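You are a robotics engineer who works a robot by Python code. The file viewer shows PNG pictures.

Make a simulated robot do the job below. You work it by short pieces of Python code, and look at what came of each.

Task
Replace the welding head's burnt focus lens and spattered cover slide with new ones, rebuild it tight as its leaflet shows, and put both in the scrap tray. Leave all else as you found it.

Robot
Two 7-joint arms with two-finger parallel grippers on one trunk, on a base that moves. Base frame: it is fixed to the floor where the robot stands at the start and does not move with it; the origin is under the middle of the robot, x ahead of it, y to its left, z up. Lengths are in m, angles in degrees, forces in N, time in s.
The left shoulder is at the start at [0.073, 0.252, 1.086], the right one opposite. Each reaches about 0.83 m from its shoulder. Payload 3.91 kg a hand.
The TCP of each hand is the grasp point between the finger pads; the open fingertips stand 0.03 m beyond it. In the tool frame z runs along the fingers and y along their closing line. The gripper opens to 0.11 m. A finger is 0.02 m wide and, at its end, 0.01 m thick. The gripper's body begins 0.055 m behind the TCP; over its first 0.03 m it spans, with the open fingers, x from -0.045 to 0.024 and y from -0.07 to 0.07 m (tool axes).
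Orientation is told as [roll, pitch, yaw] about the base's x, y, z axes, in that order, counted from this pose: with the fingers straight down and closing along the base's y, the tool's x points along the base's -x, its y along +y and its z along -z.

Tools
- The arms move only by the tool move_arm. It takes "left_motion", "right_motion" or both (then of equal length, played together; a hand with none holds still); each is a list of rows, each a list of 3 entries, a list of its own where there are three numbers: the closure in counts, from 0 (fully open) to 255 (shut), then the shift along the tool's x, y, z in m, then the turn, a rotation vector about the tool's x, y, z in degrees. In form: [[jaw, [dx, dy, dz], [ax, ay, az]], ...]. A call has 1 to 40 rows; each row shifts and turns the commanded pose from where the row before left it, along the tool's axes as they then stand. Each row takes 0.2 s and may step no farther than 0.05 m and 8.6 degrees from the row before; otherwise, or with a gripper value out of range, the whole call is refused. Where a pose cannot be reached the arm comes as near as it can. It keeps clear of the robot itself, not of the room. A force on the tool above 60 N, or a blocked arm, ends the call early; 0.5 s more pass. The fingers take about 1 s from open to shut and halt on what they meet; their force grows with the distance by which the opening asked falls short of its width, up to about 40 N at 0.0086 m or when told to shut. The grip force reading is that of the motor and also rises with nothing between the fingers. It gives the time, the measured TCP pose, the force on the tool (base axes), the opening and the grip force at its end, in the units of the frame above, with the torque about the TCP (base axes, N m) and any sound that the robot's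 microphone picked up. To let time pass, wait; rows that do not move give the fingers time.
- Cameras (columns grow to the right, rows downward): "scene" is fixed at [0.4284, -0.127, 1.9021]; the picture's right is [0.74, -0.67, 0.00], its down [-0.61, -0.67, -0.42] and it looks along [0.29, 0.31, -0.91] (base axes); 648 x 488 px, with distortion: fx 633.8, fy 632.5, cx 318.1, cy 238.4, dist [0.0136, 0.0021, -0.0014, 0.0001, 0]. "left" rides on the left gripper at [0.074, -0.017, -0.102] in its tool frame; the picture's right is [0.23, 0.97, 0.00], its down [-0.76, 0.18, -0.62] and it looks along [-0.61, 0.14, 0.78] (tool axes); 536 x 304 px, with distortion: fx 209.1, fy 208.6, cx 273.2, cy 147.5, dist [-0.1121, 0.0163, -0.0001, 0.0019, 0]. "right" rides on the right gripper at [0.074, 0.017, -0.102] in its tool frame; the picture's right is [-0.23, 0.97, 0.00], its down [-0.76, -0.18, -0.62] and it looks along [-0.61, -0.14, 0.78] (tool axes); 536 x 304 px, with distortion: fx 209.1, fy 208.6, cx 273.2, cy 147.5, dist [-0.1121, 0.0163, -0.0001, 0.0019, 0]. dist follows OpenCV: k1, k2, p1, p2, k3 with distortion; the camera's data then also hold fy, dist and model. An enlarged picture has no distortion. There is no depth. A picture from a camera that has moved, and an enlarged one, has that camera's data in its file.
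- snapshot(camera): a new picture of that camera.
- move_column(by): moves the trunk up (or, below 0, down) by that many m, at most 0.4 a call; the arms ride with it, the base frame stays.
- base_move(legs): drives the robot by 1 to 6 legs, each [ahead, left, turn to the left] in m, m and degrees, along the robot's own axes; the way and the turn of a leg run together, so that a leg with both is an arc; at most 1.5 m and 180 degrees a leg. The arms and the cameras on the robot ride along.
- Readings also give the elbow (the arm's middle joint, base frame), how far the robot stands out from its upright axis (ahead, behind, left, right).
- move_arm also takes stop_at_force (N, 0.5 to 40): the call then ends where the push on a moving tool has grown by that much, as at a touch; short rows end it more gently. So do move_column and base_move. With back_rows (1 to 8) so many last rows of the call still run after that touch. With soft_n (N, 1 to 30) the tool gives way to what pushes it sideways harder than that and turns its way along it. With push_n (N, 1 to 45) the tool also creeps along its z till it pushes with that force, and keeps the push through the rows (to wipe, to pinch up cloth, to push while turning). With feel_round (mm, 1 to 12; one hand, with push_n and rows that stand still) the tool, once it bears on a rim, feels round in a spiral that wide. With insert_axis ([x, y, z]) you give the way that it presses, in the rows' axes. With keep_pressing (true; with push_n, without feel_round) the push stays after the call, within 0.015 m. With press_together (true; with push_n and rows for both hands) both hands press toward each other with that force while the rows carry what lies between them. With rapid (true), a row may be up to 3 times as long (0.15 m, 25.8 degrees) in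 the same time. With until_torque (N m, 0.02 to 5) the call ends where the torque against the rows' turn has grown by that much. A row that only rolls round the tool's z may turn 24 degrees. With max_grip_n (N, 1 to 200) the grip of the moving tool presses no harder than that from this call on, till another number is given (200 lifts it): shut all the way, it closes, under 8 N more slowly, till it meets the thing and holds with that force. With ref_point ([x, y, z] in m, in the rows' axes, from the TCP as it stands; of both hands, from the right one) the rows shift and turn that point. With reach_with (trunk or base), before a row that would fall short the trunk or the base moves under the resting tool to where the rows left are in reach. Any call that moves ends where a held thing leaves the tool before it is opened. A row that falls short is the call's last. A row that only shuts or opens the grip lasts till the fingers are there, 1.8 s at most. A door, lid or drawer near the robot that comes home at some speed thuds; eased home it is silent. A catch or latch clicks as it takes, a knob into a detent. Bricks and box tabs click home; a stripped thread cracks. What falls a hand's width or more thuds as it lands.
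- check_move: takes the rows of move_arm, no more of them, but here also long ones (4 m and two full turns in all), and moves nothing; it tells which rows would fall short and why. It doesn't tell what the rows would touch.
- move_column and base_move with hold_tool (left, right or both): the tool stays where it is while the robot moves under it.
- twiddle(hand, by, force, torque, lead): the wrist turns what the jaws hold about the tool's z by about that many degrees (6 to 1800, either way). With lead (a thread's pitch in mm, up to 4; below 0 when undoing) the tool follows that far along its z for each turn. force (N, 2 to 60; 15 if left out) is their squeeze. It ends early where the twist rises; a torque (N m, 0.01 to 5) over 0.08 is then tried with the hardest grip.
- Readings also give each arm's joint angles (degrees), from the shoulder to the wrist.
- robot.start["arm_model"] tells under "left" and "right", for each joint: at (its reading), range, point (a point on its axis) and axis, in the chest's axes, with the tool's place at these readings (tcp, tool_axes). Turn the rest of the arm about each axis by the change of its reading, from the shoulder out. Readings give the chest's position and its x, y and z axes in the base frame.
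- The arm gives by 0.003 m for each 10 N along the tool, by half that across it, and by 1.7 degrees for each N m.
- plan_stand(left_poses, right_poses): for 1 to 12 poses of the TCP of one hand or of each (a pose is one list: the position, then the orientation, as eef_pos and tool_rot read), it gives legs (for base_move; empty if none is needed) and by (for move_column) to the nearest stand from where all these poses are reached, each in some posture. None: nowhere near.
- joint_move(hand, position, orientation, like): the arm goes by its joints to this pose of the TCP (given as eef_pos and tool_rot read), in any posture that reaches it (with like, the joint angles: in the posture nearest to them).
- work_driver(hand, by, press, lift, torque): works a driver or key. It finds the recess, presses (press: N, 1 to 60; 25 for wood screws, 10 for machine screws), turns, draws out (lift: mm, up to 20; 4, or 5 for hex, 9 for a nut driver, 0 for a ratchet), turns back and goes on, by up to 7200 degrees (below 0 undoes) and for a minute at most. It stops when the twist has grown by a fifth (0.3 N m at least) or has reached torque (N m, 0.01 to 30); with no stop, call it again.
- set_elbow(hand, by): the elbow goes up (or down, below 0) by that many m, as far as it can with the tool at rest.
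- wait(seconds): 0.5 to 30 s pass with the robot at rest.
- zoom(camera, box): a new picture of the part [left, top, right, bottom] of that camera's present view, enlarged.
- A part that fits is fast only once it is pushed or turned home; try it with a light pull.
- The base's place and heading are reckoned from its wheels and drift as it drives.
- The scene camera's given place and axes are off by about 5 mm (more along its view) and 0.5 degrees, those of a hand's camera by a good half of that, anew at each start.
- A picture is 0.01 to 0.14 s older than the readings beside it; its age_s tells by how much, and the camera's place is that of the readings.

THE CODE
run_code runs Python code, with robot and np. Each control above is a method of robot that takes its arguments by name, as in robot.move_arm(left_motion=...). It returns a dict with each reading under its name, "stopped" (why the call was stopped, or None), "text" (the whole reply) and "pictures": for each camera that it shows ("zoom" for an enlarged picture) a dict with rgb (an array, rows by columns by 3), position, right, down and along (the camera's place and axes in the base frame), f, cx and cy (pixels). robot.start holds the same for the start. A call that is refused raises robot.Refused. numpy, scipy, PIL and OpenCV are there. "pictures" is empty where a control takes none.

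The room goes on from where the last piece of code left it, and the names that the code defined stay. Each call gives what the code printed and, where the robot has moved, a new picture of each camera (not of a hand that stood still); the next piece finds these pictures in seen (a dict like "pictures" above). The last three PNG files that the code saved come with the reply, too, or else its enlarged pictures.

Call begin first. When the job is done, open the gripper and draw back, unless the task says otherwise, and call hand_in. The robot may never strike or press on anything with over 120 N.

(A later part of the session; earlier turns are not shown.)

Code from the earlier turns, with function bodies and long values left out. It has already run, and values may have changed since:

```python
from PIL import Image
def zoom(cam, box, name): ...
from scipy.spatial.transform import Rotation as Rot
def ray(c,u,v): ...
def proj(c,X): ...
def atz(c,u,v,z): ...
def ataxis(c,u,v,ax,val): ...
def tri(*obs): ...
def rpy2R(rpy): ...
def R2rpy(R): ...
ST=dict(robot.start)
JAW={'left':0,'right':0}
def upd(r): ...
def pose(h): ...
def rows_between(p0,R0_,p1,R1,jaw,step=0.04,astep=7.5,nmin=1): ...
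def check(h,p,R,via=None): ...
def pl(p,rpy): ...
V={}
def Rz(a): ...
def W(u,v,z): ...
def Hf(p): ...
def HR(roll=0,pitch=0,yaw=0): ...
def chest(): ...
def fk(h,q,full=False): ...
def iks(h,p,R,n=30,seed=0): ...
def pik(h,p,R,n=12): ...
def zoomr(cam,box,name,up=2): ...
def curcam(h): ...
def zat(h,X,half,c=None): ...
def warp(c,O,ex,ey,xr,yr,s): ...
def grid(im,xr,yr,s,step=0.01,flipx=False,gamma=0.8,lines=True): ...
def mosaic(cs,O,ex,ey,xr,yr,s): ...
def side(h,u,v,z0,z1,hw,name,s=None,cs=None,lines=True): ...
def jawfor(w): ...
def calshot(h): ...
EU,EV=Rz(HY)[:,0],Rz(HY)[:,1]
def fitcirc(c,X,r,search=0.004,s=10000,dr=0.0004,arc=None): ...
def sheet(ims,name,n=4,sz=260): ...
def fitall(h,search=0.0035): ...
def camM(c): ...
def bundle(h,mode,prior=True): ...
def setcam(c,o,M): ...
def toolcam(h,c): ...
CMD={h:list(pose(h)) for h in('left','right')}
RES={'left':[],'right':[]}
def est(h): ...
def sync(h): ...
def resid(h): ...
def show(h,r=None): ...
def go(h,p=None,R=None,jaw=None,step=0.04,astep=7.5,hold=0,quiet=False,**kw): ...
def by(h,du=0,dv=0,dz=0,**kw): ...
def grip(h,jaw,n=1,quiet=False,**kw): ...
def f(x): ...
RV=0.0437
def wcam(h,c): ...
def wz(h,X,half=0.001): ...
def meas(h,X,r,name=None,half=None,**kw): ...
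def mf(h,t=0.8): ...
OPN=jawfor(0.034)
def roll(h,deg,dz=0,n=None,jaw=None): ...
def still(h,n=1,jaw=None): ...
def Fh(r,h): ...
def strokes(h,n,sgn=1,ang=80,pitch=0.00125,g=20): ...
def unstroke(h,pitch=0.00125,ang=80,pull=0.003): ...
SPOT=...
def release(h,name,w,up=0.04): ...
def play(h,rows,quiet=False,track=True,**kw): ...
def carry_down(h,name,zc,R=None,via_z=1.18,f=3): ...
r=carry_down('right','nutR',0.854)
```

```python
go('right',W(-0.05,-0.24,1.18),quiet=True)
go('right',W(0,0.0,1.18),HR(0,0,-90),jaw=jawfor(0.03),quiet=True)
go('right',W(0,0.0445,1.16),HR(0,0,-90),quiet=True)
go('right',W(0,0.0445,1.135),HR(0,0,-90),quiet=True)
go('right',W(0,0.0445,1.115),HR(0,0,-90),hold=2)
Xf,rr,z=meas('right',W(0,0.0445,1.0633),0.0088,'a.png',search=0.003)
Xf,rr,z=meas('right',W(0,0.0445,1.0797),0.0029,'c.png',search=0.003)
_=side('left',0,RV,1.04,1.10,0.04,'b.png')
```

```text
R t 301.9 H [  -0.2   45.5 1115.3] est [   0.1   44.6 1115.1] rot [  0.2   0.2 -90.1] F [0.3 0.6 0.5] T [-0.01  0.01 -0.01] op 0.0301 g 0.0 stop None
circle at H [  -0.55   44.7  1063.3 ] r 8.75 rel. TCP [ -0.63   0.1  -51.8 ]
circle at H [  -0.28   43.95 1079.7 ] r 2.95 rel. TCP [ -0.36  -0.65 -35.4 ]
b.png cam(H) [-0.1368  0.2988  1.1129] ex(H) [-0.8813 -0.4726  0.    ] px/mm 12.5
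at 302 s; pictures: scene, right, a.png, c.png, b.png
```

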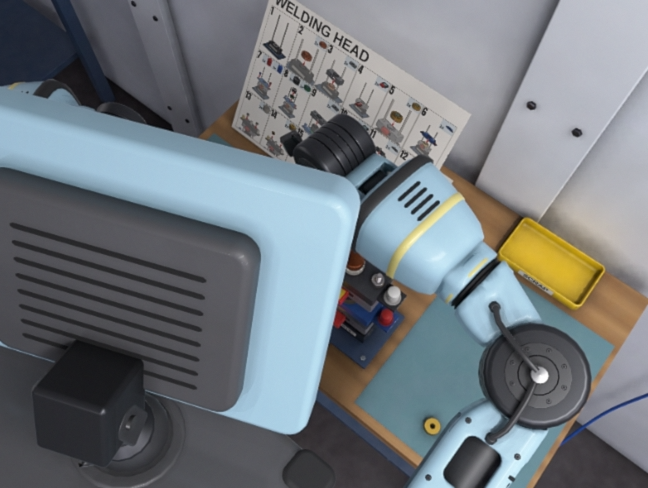

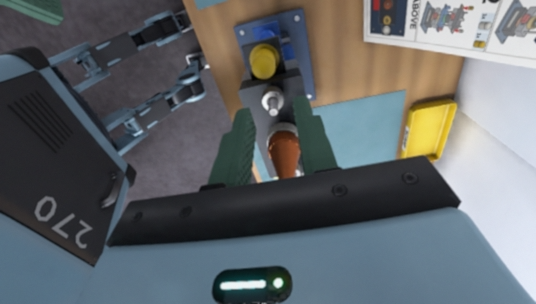

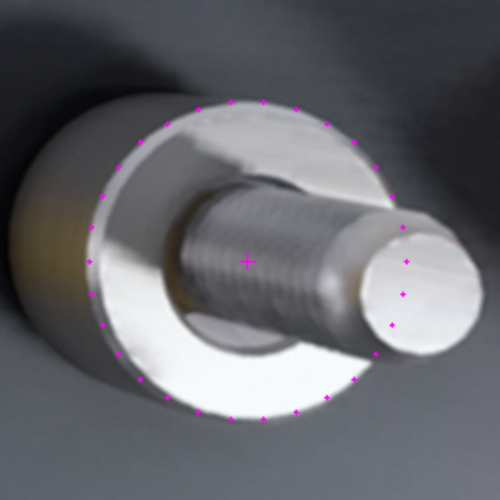

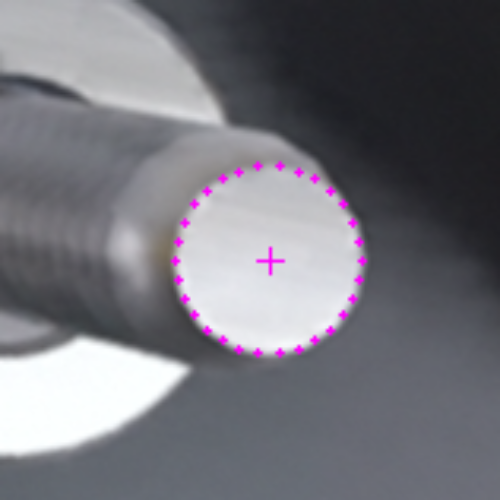

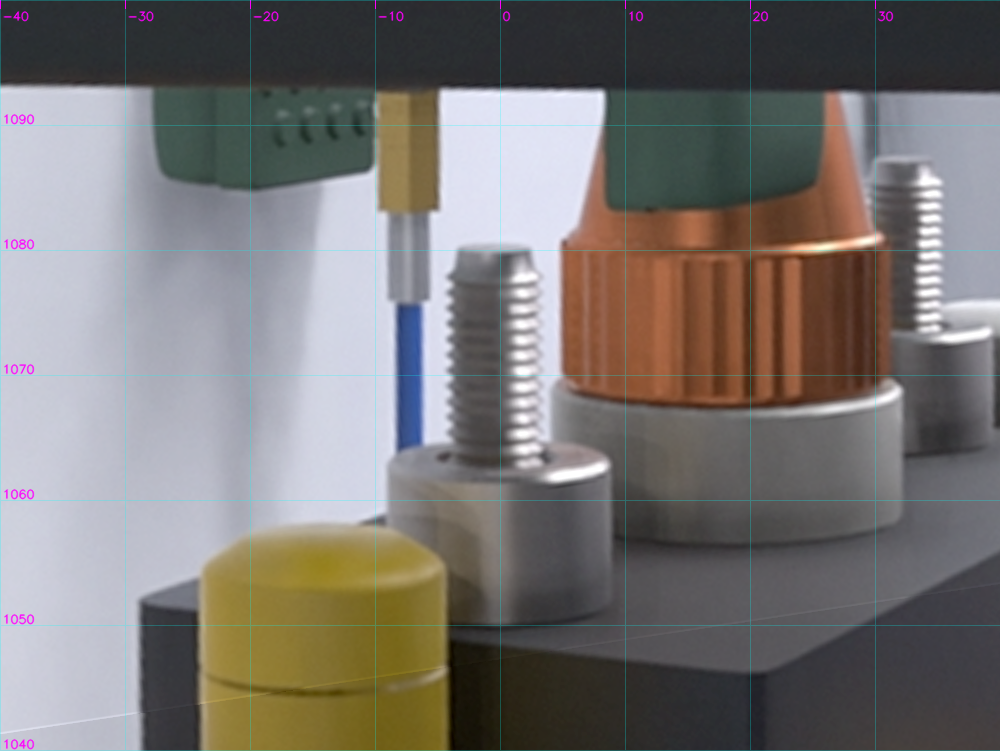

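```python
go('right',W(-0.0002,0.0443,1.0852),HR(0,0,-90),step=0.005,stop_at_force=5)
grip('right',255,2,max_grip_n=12)
r=by('right',dz=0.034,step=0.004,stop_at_force=5)
_=side('left',0,RV,1.04,1.10,0.04,'b.png')
if not r['stopped']:
    by('right',dz=0.06)
    r=carry_down('right','slvL',0.8545)
    if r['stopped']: release('right','slvL',0.03)
```

```text
R t 303.6 H [   0.5   43.6 1085.5] est [   0.1   43.9 1085.4] rot [  0.2   0.2 -90.1] F [ 1.   0.2 -1.3] T [-0.   -0.01  0.03] op 0.0301 g 0.0 stop None
R t 305.2 H [   0.4   43.7 1085.6] est [   0.1   43.9 1085.4] rot [ -0.3   0.1 -90. ] F [-0.5 -0.1 -0.8] T [ 0.01 -0.01  0.01] op 0.0168 g 7.7 stop None
R t 307.5 H [   1.7   43.5 1120.2] est [   0.2   43.9 1119.6] rot [ -0.2   0.1 -90. ] F [-0.3 -0.3  0. ] T [ 0.01  0.04 -0.02] op 0.0168 g 7.2 stop None
b.png cam(H) [-0.1369  0.2988  1.1129] ex(H) [-0.8812 -0.4728  0.    ] px/mm 12.5
R t 308.4 H [   0.5   44.3 1180. ] est [   0.3   44.1 1179.7] rot [ -0.3   0.1 -90. ] F [-0.3  0.3 -0.7] T [-0.04 -0.01 -0.03] op 0.0168 g 8.1 stop None
R t 314.1 H [ -65.7 -318.8  865.4] est [ -65.1 -319.8  866.3] rot [  0.1  -0.4 -90. ] F [-0.1 -0.6  0.1] T [ 0.01 -0.02  0.03] op 0.0168 g 8.0 stop None
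R t 316.4 H [ -65.  -320.7  855.3] est [ -65.1 -319.9  855.3] rot [  0.1  -0.4 -90. ] F [-0.3  0.1 -0.3] T [-0.03  0.01 -0.01] op 0.0168 g 7.7 stop stopped in row 9 (right hand): the force on the tool changed by as much as was asked; the commanded pose now lies on the row's line, as far along as the tool got
R t 318.2 H [ -66.1 -318.6  894. ] est [ -65.3 -319.5  895.1] rot [  0.2  -0.4 -90. ] F [ 0.1  0.3 -0.4] T [ 0.04 -0.02  0.  ] op 0.0299 g 0.0 stop None
at 318 s; pictures: scene, right, b.png
```

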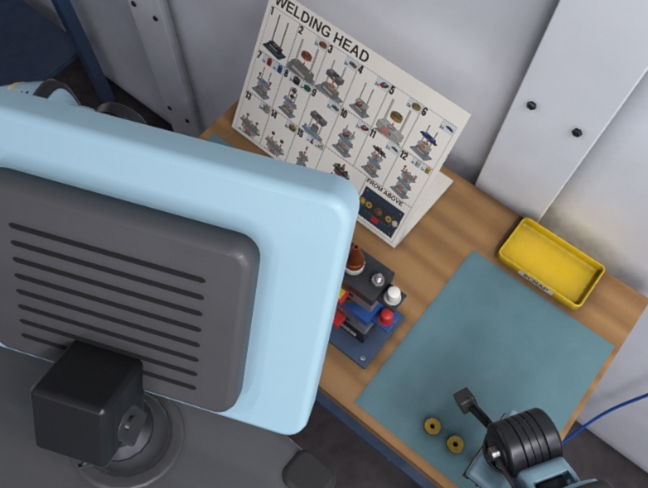

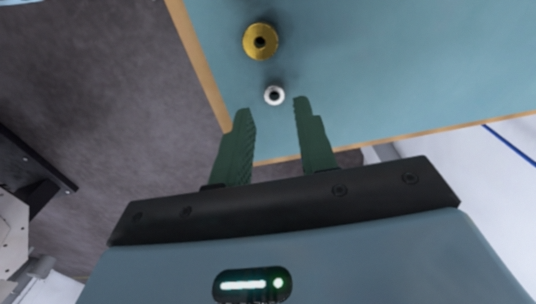

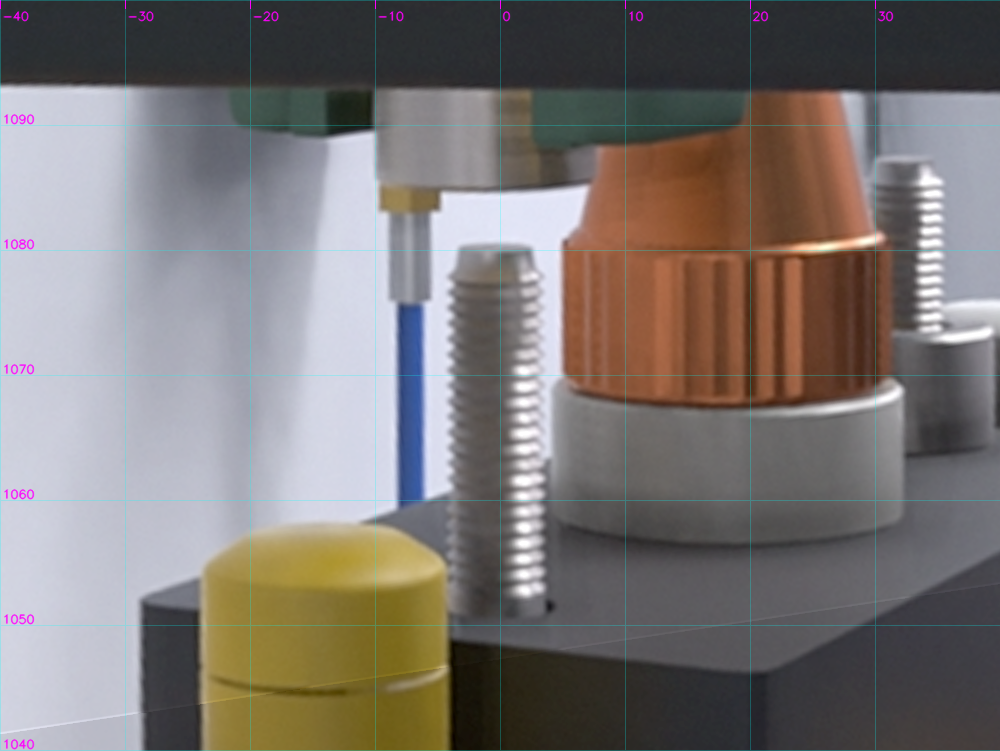

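```python
SPOT['slvR']=(-0.065,-0.354)
go('right',W(-0.05,-0.28,1.18),quiet=True)
go('right',W(0,-0.06,1.18),HR(0,0,-90),quiet=True)
go('right',W(0,-0.0436,1.16),HR(0,0,-90),quiet=True)
go('right',W(0,-0.0436,1.135),HR(0,0,-90),quiet=True)
go('right',W(0,-0.0436,1.115),HR(0,0,-90),hold=2)
Xf,rr,z=meas('right',W(0,-0.0436,1.080),0.0029,'c.png',search=0.003)
```

```text
R t 324.3 H [   2.   -44.6 1117.3] est [   0.2  -43.6 1115.4] rot [  0.    0.1 -90. ] F [-0.1  0.1 -0.5] T [ 0.01  0.01 -0.02] op 0.0299 g 0.0 stop None
circle at H [  -1.   -42.9 1080. ] r 2.95 rel. TCP [ -1.24   0.67 -35.37]
at 324 s; pictures: scene, right, c.png
```

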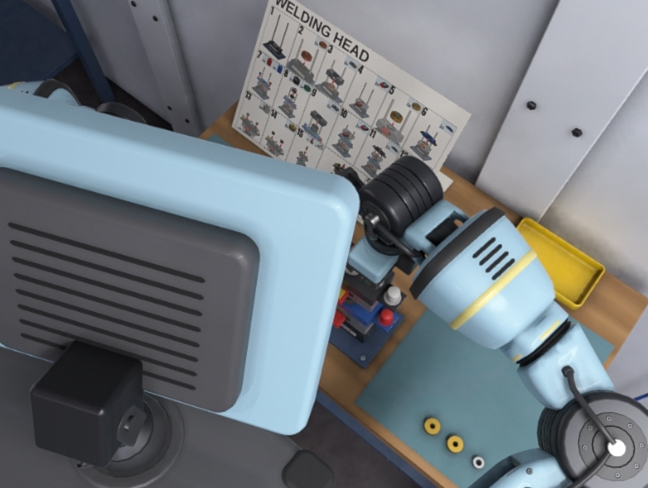

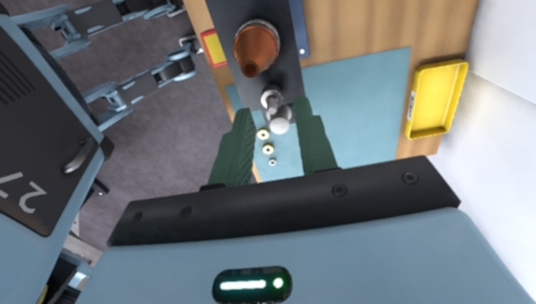

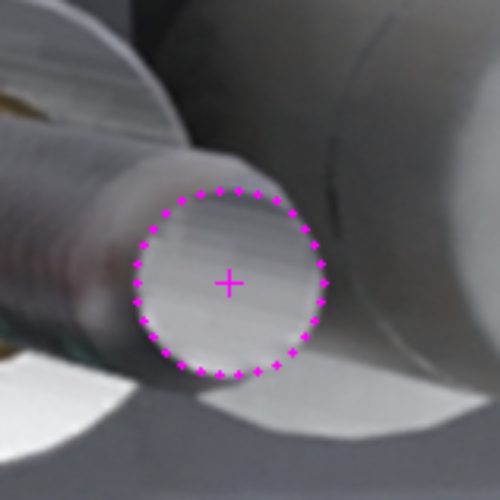

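```python
by('right',-0.001,0.0002,-0.0305,step=0.005,stop_at_force=5)
grip('right',255,2,max_grip_n=12)
_=side('left',0,-RV,1.04,1.10,0.04,'b.png')
r=by('right',dz=0.034,step=0.004,stop_at_force=5)
if not r['stopped']:
    by('right',dz=0.06)
    r=carry_down('right','slvR',0.8545)
    if r['stopped']: release('right','slvR',0.03)
```

```text
R t 326.1 H [   1.4  -44.  1084.7] est [  -0.4  -43.4 1085. ] rot [  0.    0.1 -90. ] F [-0.8  0.7 -0.8] T [0.   0.02 0.  ] op 0.0299 g 0.1 stop None
R t 327.7 H [   1.4  -44.  1084.6] est [  -0.4  -43.4 1085. ] rot [  0.    0.1 -90. ] F [0.3 0.2 0. ] T [ 0.01 -0.01 -0.05] op 0.0169 g 8.2 stop None
b.png cam(H) [-0.1369  0.2988  1.1129] ex(H) [-0.9286 -0.3711  0.    ] px/mm 12.5
R t 330.0 H [  -0.9  -43.2 1118.9] est [  -0.2  -43.4 1119.2] rot [  0.    0.1 -90. ] F [-1.   0.  -1.5] T [ 0.04  0.   -0.04] op 0.0169 g 8.1 stop None
R t 330.9 H [  -0.6  -43.7 1178.5] est [   0.1  -43.5 1179.4] rot [  0.    0.1 -90. ] F [ 0.2 -0.7 -0.1] T [ 0.01 -0.    0.02] op 0.0169 g 8.0 stop None
R t 336.5 H [ -65.7 -352.4  865.9] est [ -65.  -353.9  866.3] rot [  0.    0.1 -89.9] F [-0.1 -0.4  0.1] T [-0.01 -0.01 -0.04] op 0.0169 g 7.6 stop None
R t 339.0 H [ -65.4 -354.5  854.2] est [ -65.1 -354.   854.2] rot [  0.    0.1 -89.9] F [-0.2  0.  -1.3] T [-0.02 -0.02 -0.02] op 0.0169 g 7.7 stop stopped in row 10 (right hand): the force on the tool changed by as much as was asked; the commanded pose now lies on the row's line, as far along as the tool got
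R t 340.8 H [ -66.8 -354.3  897. ] est [ -65.4 -353.9  894.4] rot [  0.1   0.1 -89.9] F [0.7 0.7 0. ] T [-0.01 -0.02 -0.04] op 0.0297 g 0.0 stop None
at 341 s; pictures: scene, right, b.png
```

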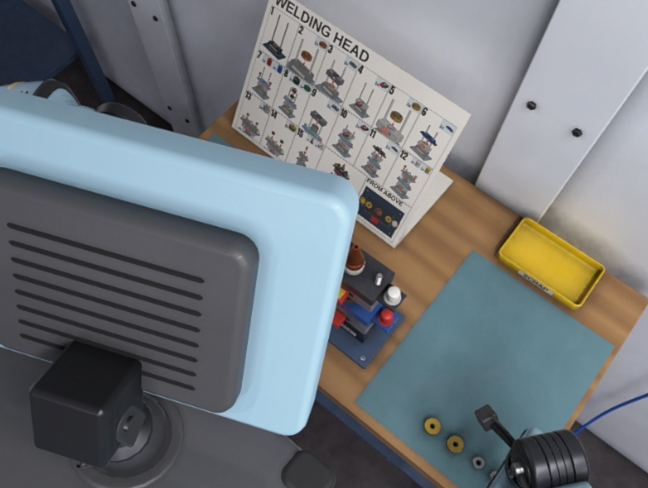

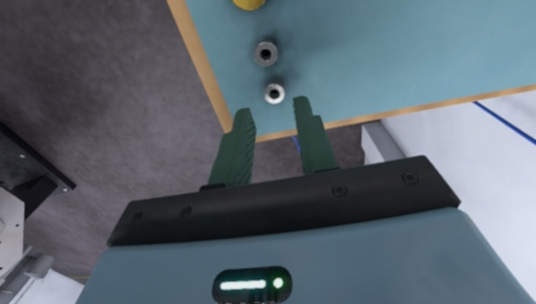

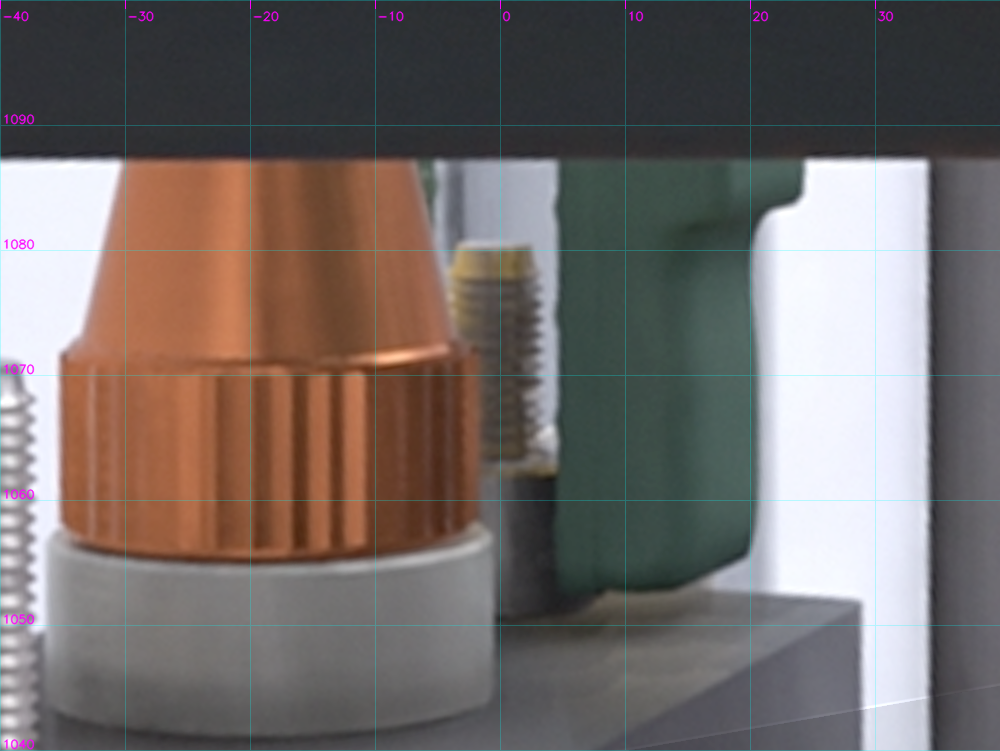

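```python
def top(h,u,v,z,hu,hv,name,s=None,lines=True,step=0.01,tiles=True):
    c=wcam(h,curcam(h)); cs=[c,wcam(h,zat(h,W(u,v,z),max(hu,hv)*0.9,c))]
    if tiles:
        nu,nv=int(np.ceil(hu/0.02)),int(np.ceil(hv/0.02))
        for a in (np.arange(nu)+.5)/nu*2-1:
            for b in (np.arange(nv)+.5)/nv*2-1:
                X=W(u+a*hu,v+b*hv,z); uv=proj(c,X)
                if 0<uv[0]<536 and 0<uv[1]<260: cs.append(wcam(h,zat(h,X,0.026,c)))
    s=s or min(1000/(2*hv),800/(2*hu))
    xr=(-v-hv,-v+hv); yr=(u-hu,u+hu)
    im=mosaic(cs,W(0,0,z),-EV,EU,xr,yr,s)
    Image.fromarray(grid(im,xr,yr,s,flipx=True,lines=lines,step=step)).save(name); print(name,'px/mm',s/1000)
    return cs
go('right',W(-0.05,-0.30,1.18),quiet=True)
go('right',W(0,-0.06,1.18),HR(0,0,-90),jaw=jawfor(0.066),quiet=True)
go('right',W(0,0,1.17),HR(0,0,-90),quiet=True)
go('right',W(0,0,1.15),HR(0,0,-90),hold=2)
V['topplate']=top('right',0,0,1.0515,0.05,0.10,'a.png',tiles=False)
meas('right',W(0,0.044,1.080),0.0029,'b.png',search=0.003);
meas('right',W(0,0.0,1.116),0.0029,'c.png',search=0.003);
```

```text
R t 346.8 H [   0.    -0.8 1151.7] est [  -0.    -0.2 1150.3] rot [  0.   -0.1 -89.9] F [0.8 0.6 0.2] T [-0.01  0.01 -0.03] op 0.0658 g 0.2 stop None
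a.png px/mm 5.0
circle at H [  -0.72   44.8  1080.  ] r 3.45 rel. TCP [ -0.68  44.97 -70.32]
circle at H [  -1.15    1.92 1116.  ] r 2.9 rel. TCP [ -1.1    2.1  -34.32]
at 347 s; pictures: scene, right, a.png, b.png, c.png
```

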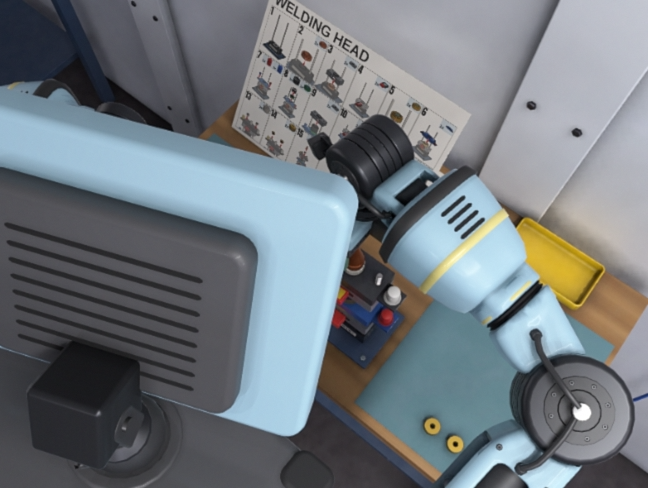

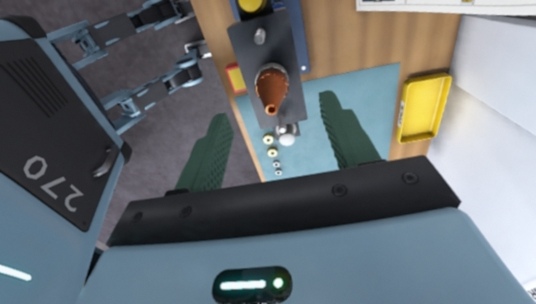

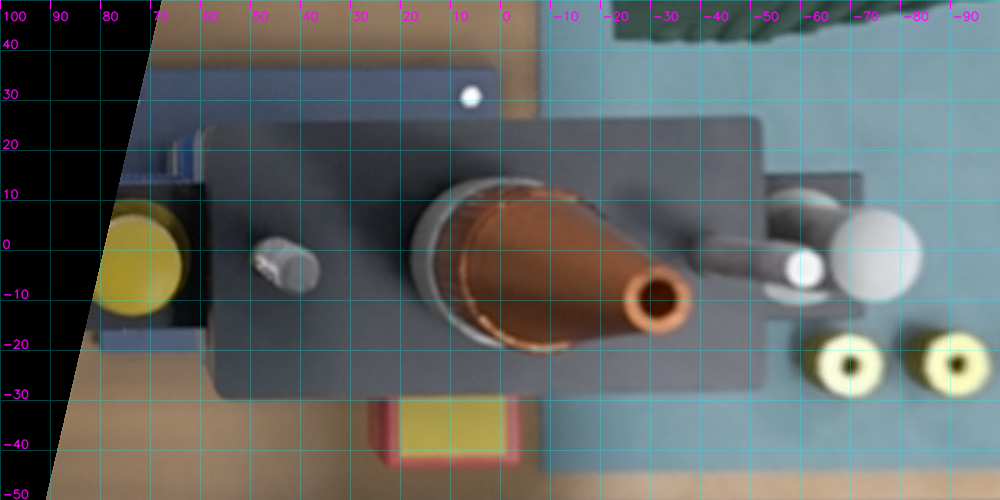

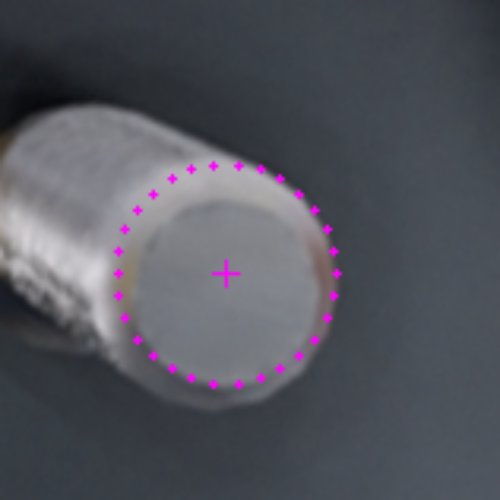

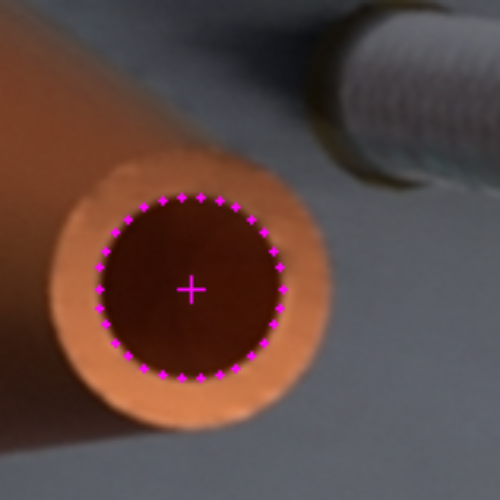

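```python
grip('right',jawfor(0.070),quiet=True)
go('right',W(-0.0008,0.0008,1.10),HR(0,0,-89.6),step=0.02)
r=go('right',W(-0.0008,0.0008,1.0695),HR(0,0,-89.6),step=0.004,stop_at_force=4)
f0=mf('right')
grip('right',255,2,max_grip_n=30); print(mf('right')-f0)
_=side('left',0,0,1.0,1.10,0.07,'b.png')
```

```text
R t 348.4 H [   0.    -0.8 1100. ] est [  -0.7    0.6 1100.2] rot [ -0.1  -0.1 -89.9] F [-0.2 -0.5  0.3] T [ 0.01 -0.01 -0.01] op 0.0699 g 0.1 stop None
R t 350.7 H [   1.2    1.  1069. ] est [  -0.6    0.5 1069.8] rot [  0.   -0.1 -89.5] F [ 0.6  0.4 -1.1] T [ 0.01 -0.01 -0.01] op 0.0699 g 0.0 stop None
R t 352.6 H [   1.     0.8 1069.1] est [  -0.6    0.5 1069.8] rot [  0.   -0.1 -89.5] F [-0.3  0.8  0. ] T [-0.02  0.02 -0.01] op 0.0555 g 26.9 stop None
[0.0522 0.1542 0.47  ]
b.png cam(H) [-0.1369  0.2988  1.1129] ex(H) [-0.9091 -0.4165  0.    ] px/mm 7.142857142857142
at 353 s; pictures: scene, right, b.png
```

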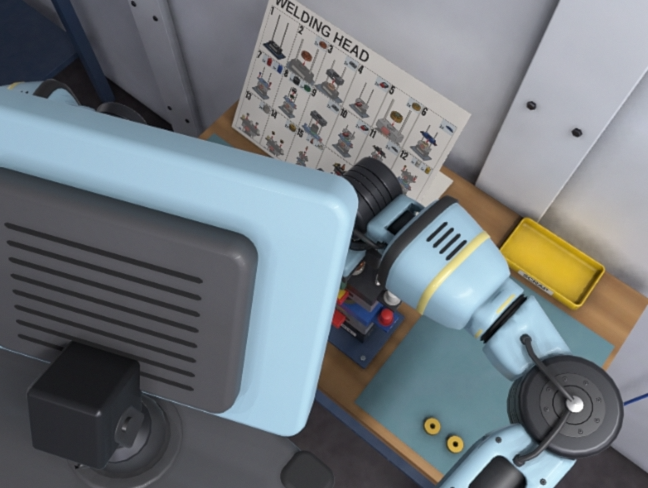

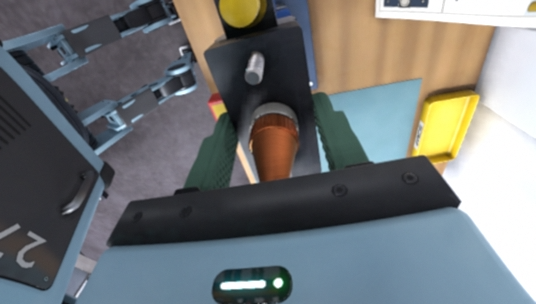

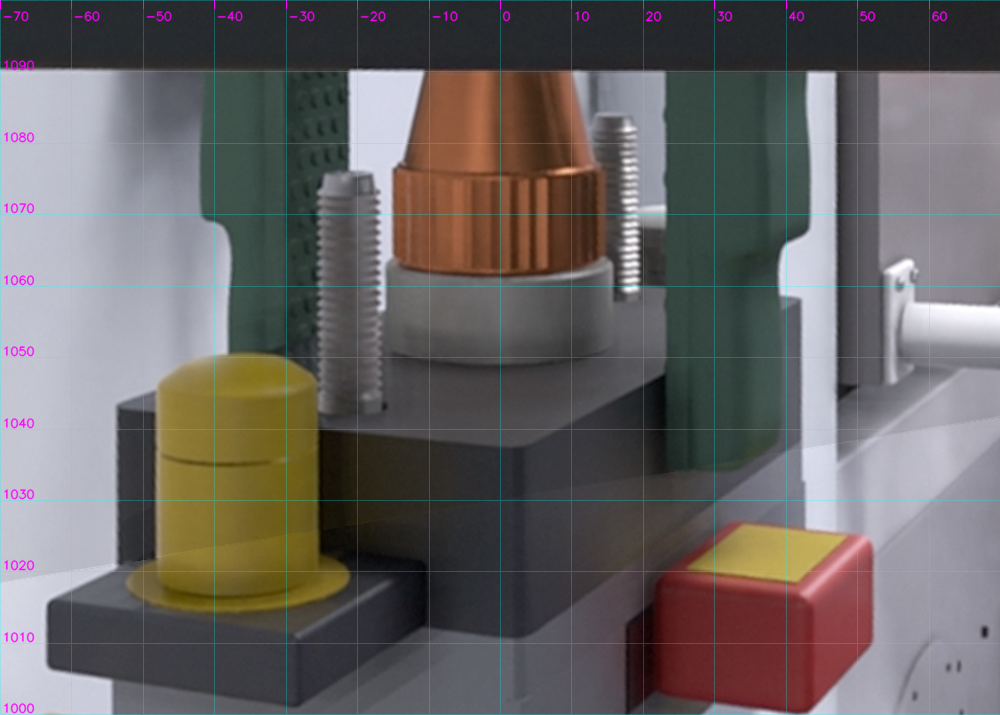

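```python
PICK={'top':(est('right')[0].copy(),est('right')[1].copy())}
for dz in (0.006,0.012,0.016,0.014,0.010):
    r=by('right',dz=dz,step=0.003,stop_at_force=10,hold=2)
    if r['stopped']: break
V['top_held']=wz('right',W(0,0.044,1.1095),0.02)
Image.fromarray(V['top_held']['rgb']).save('a.png')
_=side('left',0,0,1.0,1.10,0.07,'b.png')
```

```text
big residual [ 0.0012 -0.0004 -0.0016  0.0543 -0.0084 -0.1061]
R t 354.6 H [   0.9    0.4 1072.3] est [   0.9    0.4 1072.3] rot [ -0.1  -0.1 -89.5] F [ 0.4  0.5 -5.3] T [ 0.02 -0.01 -0.02] op 0.0555 g 27.0 stop None
big residual [-0.001  -0.0012  0.0039  0.      0.      0.    ]
R t 357.6 H [  -0.2   -0.6 1088.2] est [  -0.2   -0.6 1088.2] rot [ -0.1  -0.1 -89.5] F [-0.1  1.5 -4.3] T [ 0.07  0.   -0.02] op 0.0555 g 27.3 stop None
R t 360.4 H [  -0.3   -0.  1104.1] est [  -0.2   -0.3 1104.1] rot [ -0.1  -0.1 -89.5] F [-0.2 -0.9 -5.7] T [ 0.01 -0.   -0.02] op 0.0555 g 27.0 stop None
R t 362.2 H [  -0.7   -0.4 1117.1] est [  -0.4   -0.3 1117.8] rot [ -0.1  -0.1 -89.5] F [-0.2 -0.8 -5.1] T [ 0.01 -0.    0.  ] op 0.0555 g 27.3 stop None
R t 363.6 H [  -0.8   -0.3 1128.1] est [  -0.5   -0.3 1127.9] rot [ -0.1  -0.1 -89.5] F [-0.9 -0.3 -6.2] T [-0.01 -0.01  0.  ] op 0.0555 g 27.2 stop None
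b.png cam(H) [-0.1366  0.2988  1.1128] ex(H) [-0.9095 -0.4158  0.    ] px/mm 7.142857142857142
at 364 s; pictures: scene, right, a.png, b.png
```

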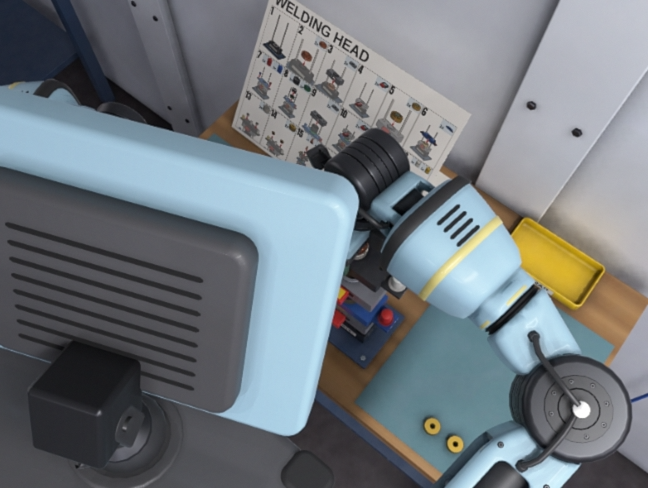

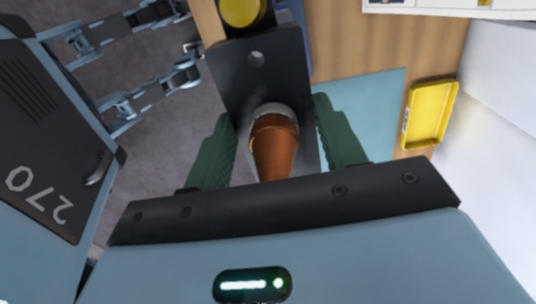

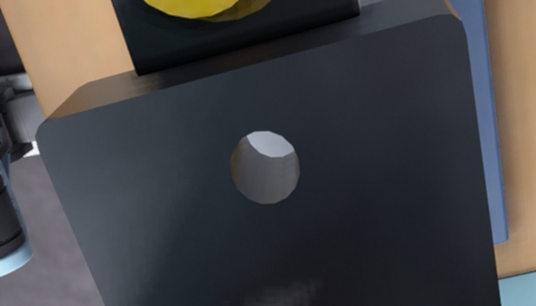

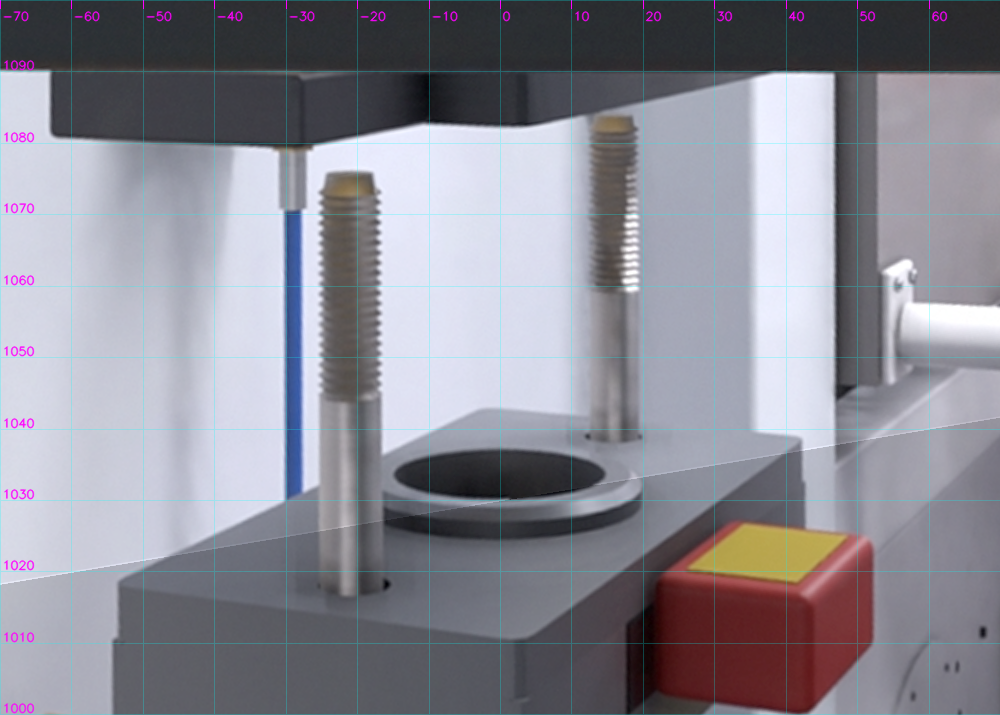

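```python
SPOT['top']=(0.018,-0.275)
by('right',dz=0.04,step=0.015)
go('right',W(*SPOT['top'],1.165),HR(0,0,-89.6),step=0.02)
go('right',W(*SPOT['top'],0.90),HR(0,0,-89.6),step=0.02,hold=1)
go('right',W(*SPOT['top'],0.874),HR(0,0,-89.6),step=0.01,hold=2)
r=by('right',dz=-0.022,step=0.0015,stop_at_force=7)
print(mf('right'))
```

```text
R t 364.6 H [   0.    -0.3 1167.9] est [  -0.4   -0.3 1167.9] rot [ -0.1   0.  -89.5] F [ 0.6 -0.2 -5.4] T [-0.03  0.03  0.  ] op 0.0555 g 27.0 stop None
R t 367.9 H [  16.3 -275.4 1165. ] est [  17.7 -275.1 1165.1] rot [  0.   0. -90.] F [-0.4  0.5 -5.4] T [-0.03 -0.02  0.03] op 0.0555 g 26.7 stop None
R t 371.3 H [  17.6 -275.4  900.2] est [  17.9 -275.1  900. ] rot [ -0.1   0.  -90. ] F [-0.7 -0.3 -4.7] T [-0.03  0.03 -0.01] op 0.0555 g 26.8 stop None
R t 372.3 H [  18.8 -274.6  873.7] est [  18.1 -275.   874. ] rot [ -0.1   0.  -90. ] F [-0.1 -1.  -4.9] T [ 0.02  0.03 -0.02] op 0.0555 g 26.8 stop None
R t 375.2 H [  17.6 -275.   861.1] est [  18.1 -275.   861.1] rot [ -0.1   0.  -90. ] F [ 0.1  0.3 -5.4] T [ 0.01  0.01 -0.01] op 0.0555 g 27.4 stop stopped in row 12 (right hand): the force on the tool changed by as much as was asked; the commanded pose now lies on the row's line, as far along as the tool got
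[-0.3267  0.1172 -5.41  ]
at 376 s; pictures: scene, right
```

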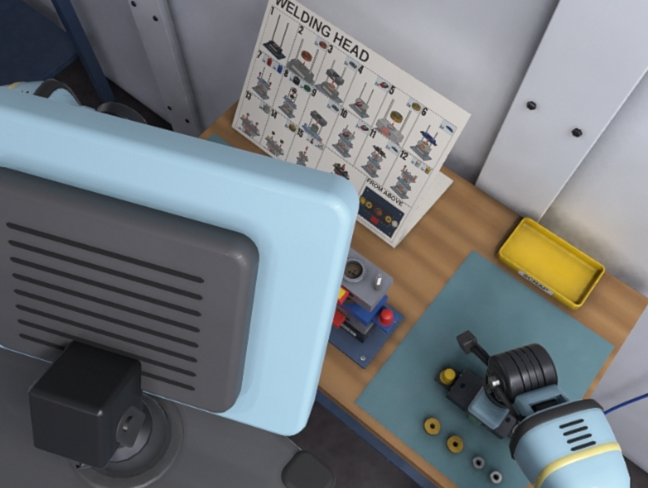

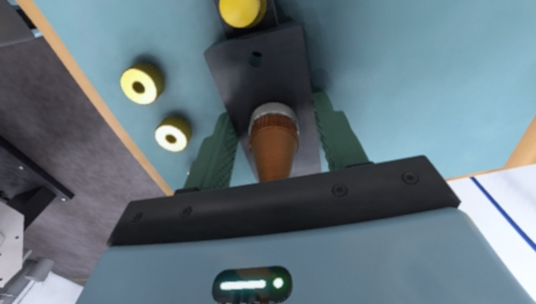

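```python
def settle(h,target=-0.8,mx=4):
    for i in range(mx):
        f=mf(h,0.5)
        if f[2]>target: break
        play(h,[[JAW[h],list(CMD[h][1].T@np.array([0,0,-0.001])),[0,0,0]]]+still(h,2),quiet=True,track=False)
    print('settled',f,i); return f
settle('right')
release('right','top',0.070,up=0.085)
```

```text
settled [ 0.0213 -0.1343  0.31  ] 2
R t 381.6 H [  18.4 -274.4  945.6] est [  18.1 -274.8  944.2] rot [ -0.1   0.  -90. ] F [-0.6  0.6  0.3] T [-0.03 -0.04 -0.01] op 0.0697 g 0.1 stop None
at 382 s; pictures: scene, right
```

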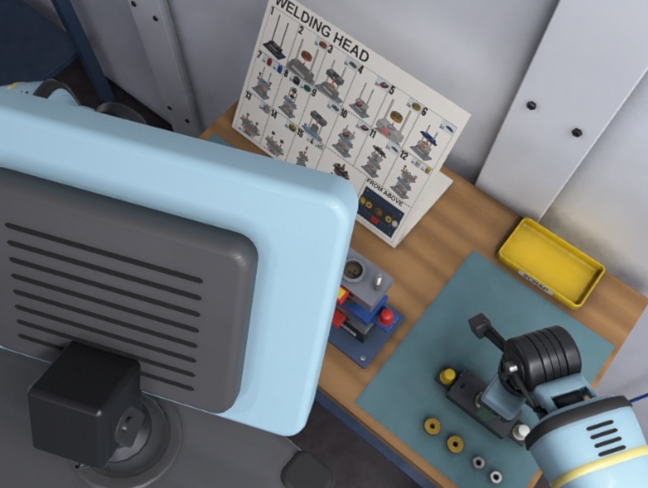

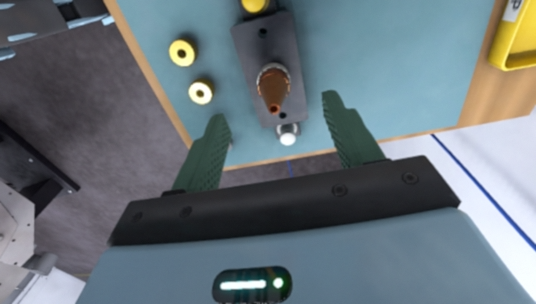

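```python
go('right',W(0.0,-0.26,1.16),quiet=True)
go('right',W(0.0,-0.10,1.16),HR(0,0,-30),quiet=True)
go('right',W(0.03,0.0,1.15),HR(0,0,0),hold=2); print(ST['right_joint angles'])
V['blk']=top('right',-0.01,0,1.0293,0.045,0.065,'a.png')
for pit,yw in[(0,0),(-20,0),(-30,0),(-45,0),(-30,45),(-30,-45),(-30,-70)]:
    print(pit,yw); pik('right',W(0.32,-0.225,0.86),HR(0,pit,yw),5)
```

```text
R t 386.9 H [  30.4   -1.2 1151. ] est [  29.6   -0.  1150.1] rot [-0.1 -0.3  0.2] F [ 0.5  0.2 -0.2] T [-0.01  0.01 -0.04] op 0.0697 g 0.1 stop None
[125.7, 11.5, -83.8, 86.1, -76.1, 100.0, -103.3]
a.png px/mm 7.6923076923076925
0 0
-20 0
-30 0
  mg 27 [ 93.  12. -81.  29.  66. -49.  23.] elbow(H) [-0.0685 -0.2872  1.0968]
  mg 8 [ 99. -15. 104.  29. -90. -43. -18.] elbow(H) [-0.0675 -0.1888  1.1161]
  mg 7 [ 94. -16.  82.  29. -71. -48. -17.] elbow(H) [-0.0724 -0.1879  1.0984]
-45 0
  mg 43 [ 84.  20. -69.  50.  36. -43.  41.] elbow(H) [-0.0954 -0.3382  1.0532]
  mg 31 [  92.   22.  -92.   50. -133.   37. -128.] elbow(H) [-0.0826 -0.3444  1.0896]
  mg 0 [104. -23. 121.  50. -65. -24. -58.] elbow(H) [-0.0756 -0.1431  1.1369]
-30 45
-30 -45
-30 -70
at 387 s; pictures: scene, right, a.png
```

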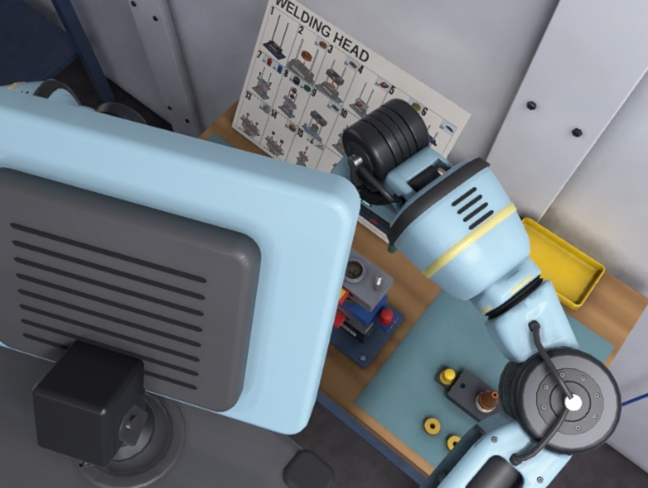

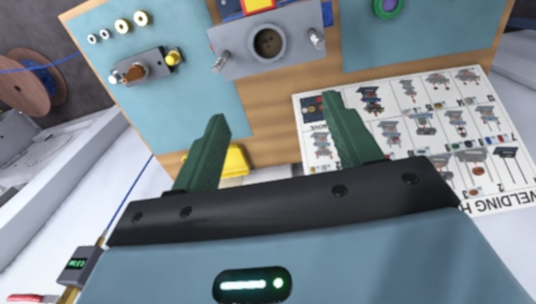

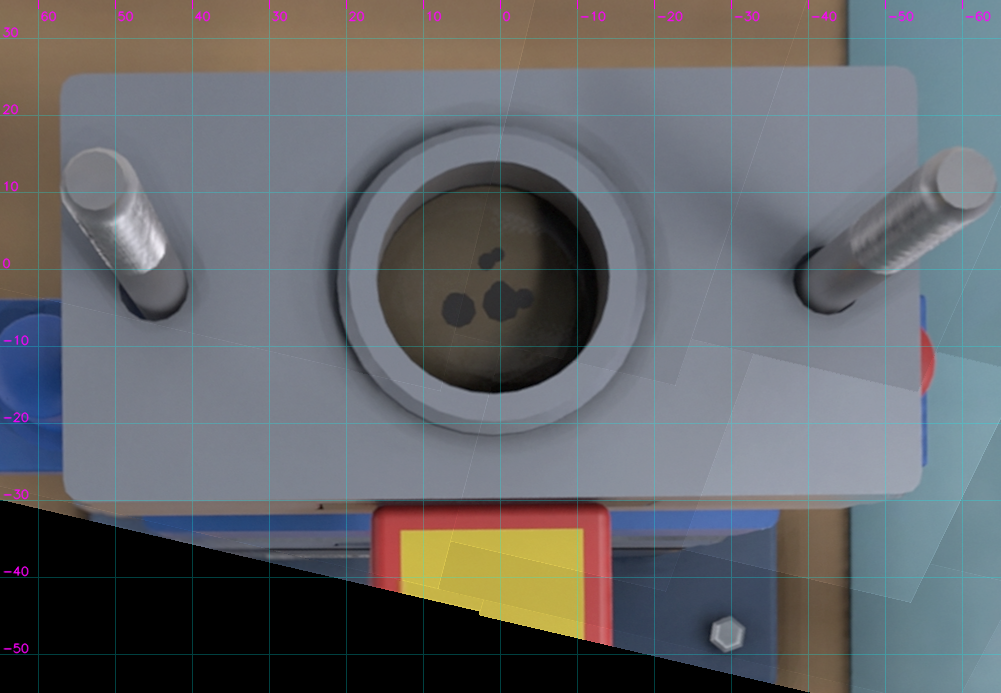

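```python
grip('right',jawfor(0.046),quiet=True)
go('right',W(-0.043,0.0005,1.13),HR(0,0,0.3),quiet=True)
go('right',W(-0.043,0.0005,1.075),HR(0,0,0.3),step=0.015,hold=2)
V['handle']=top('right',-0.035,0,1.024,0.025,0.035,'a.png',step=0.005)
_=side('left',-0.04,0,0.98,1.06,0.05,'b.png')
```

```text
R t 390.1 H [ -41.9    0.4 1075.2] est [ -42.7    0.5 1075.2] rot [0.2 0.1 0.3] F [ 0.6 -0.6 -0.1] T [-0.01 -0.02 -0.02] op 0.0458 g 0.0 stop None
a.png px/mm 14.285714285714285
b.png cam(H) [-0.137   0.2988  1.113 ] ex(H) [-0.9511 -0.3087  0.    ] px/mm 9.999999999999991
at 390 s; pictures: scene, right, a.png, b.png
```

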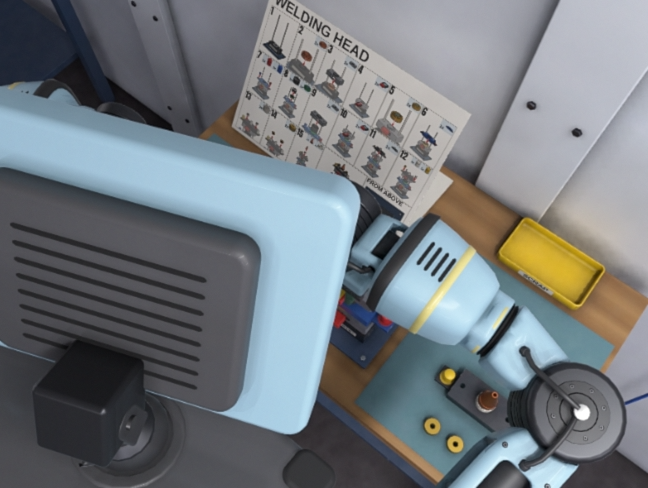

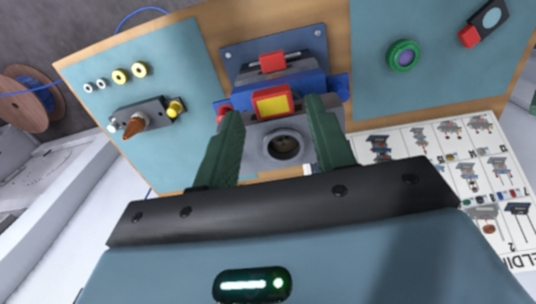

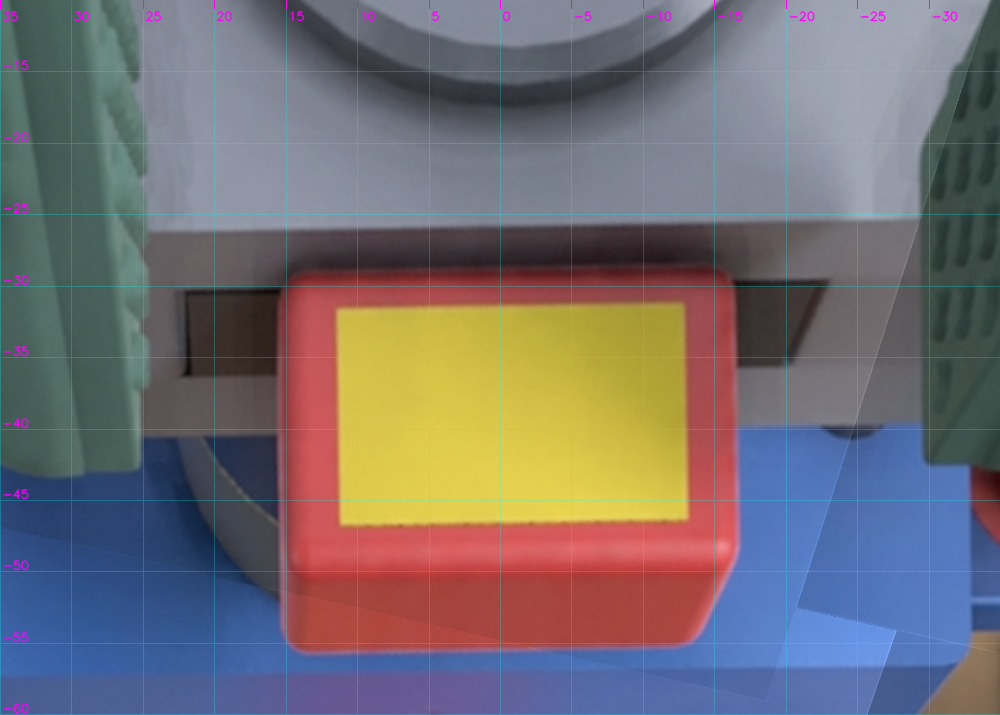

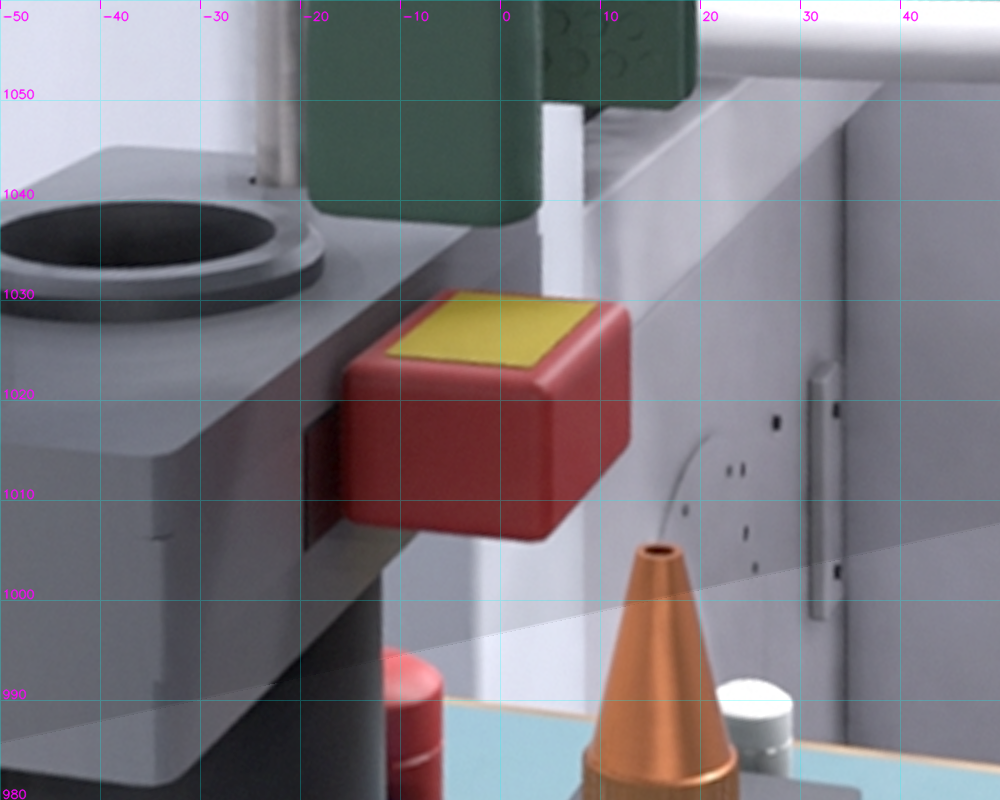

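```python
go('right',W(-0.0425,-0.0003,1.0445),HR(0,0,0.7),step=0.004,stop_at_force=4)
grip('right',255,2,max_grip_n=25)
PICK['slide']=(est('right')[0].copy(),est('right')[1].copy())
V['slide_in']=toolcam('right',zat('right',[-0.015,0,0.02],0.03,toolcam('right',curcam('right'))))
Image.fromarray(V['slide_in']['rgb']).save('a.png')
def alongx(h,d,n,hold=2,**kw): return play(h,[[JAW[h],[d/n,0,0],[0,0,0]]]*n+still(h,hold),**kw)
for d,n in((0.003,2),(0.004,2),(0.008,4),(0.015,5),(0.015,5)):
    r=alongx('right',d,n,stop_at_force=15)
    if r['stopped']: break
_=side('left',-0.04,0,0.98,1.06,0.05,'b.png')
```

```text
R t 392.1 H [ -41.9   -0.6 1043.3] est [ -42.3   -0.4 1044.5] rot [0.1 0.2 0.7] F [-0.4  0.6 -0.7] T [0.01 0.01 0.  ] op 0.0458 g 0.1 stop None
R t 393.3 H [ -42.    -0.7 1043.3] est [ -42.3   -0.4 1044.5] rot [0.1 0.3 0.7] F [ 0.6 -0.6 -0.3] T [ 0.02  0.01 -0.03] op 0.0312 g 22.7 stop None
R t 394.3 H [ -45.9    0.  1044.1] est [ -45.3   -0.4 1044.7] rot [0.1 0.2 0.7] F [ 0.3  0.5 -0.6] T [-0.01 -0.02  0.03] op 0.0312 g 22.6 stop None
R t 395.4 H [ -49.     0.6 1044. ] est [ -49.2   -0.5 1044.6] rot [0.1 0.3 0.7] F [1.1 0.4 1.1] T [-0.01  0.03  0.  ] op 0.0312 g 22.6 stop None
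R t 396.7 H [ -56.4   -1.2 1044.1] est [ -57.    -0.8 1044.3] rot [0.1 0.3 0.7] F [ 0.3 -0.7  0.3] T [ 0.01  0.01 -0.01] op 0.0312 g 22.9 stop None
R t 398.3 H [ -72.3   -1.3 1045.4] est [ -72.1   -1.1 1044.4] rot [0.1 0.3 0.8] F [0.8 0.7 0.3] T [-0.05  0.02  0.03] op 0.0312 g 22.3 stop None
R t 399.9 H [ -86.7   -0.6 1044. ] est [ -87.    -1.2 1044.3] rot [0.1 0.3 0.7] F [ 0.6 -0.6  0. ] T [ 0.02  0.04 -0.01] op 0.0312 g 22.9 stop None
b.png cam(H) [-0.1369  0.2988  1.1129] ex(H) [-0.9512 -0.3085  0.    ] px/mm 9.999999999999991
at 400 s; pictures: scene, right, a.png, b.png
```

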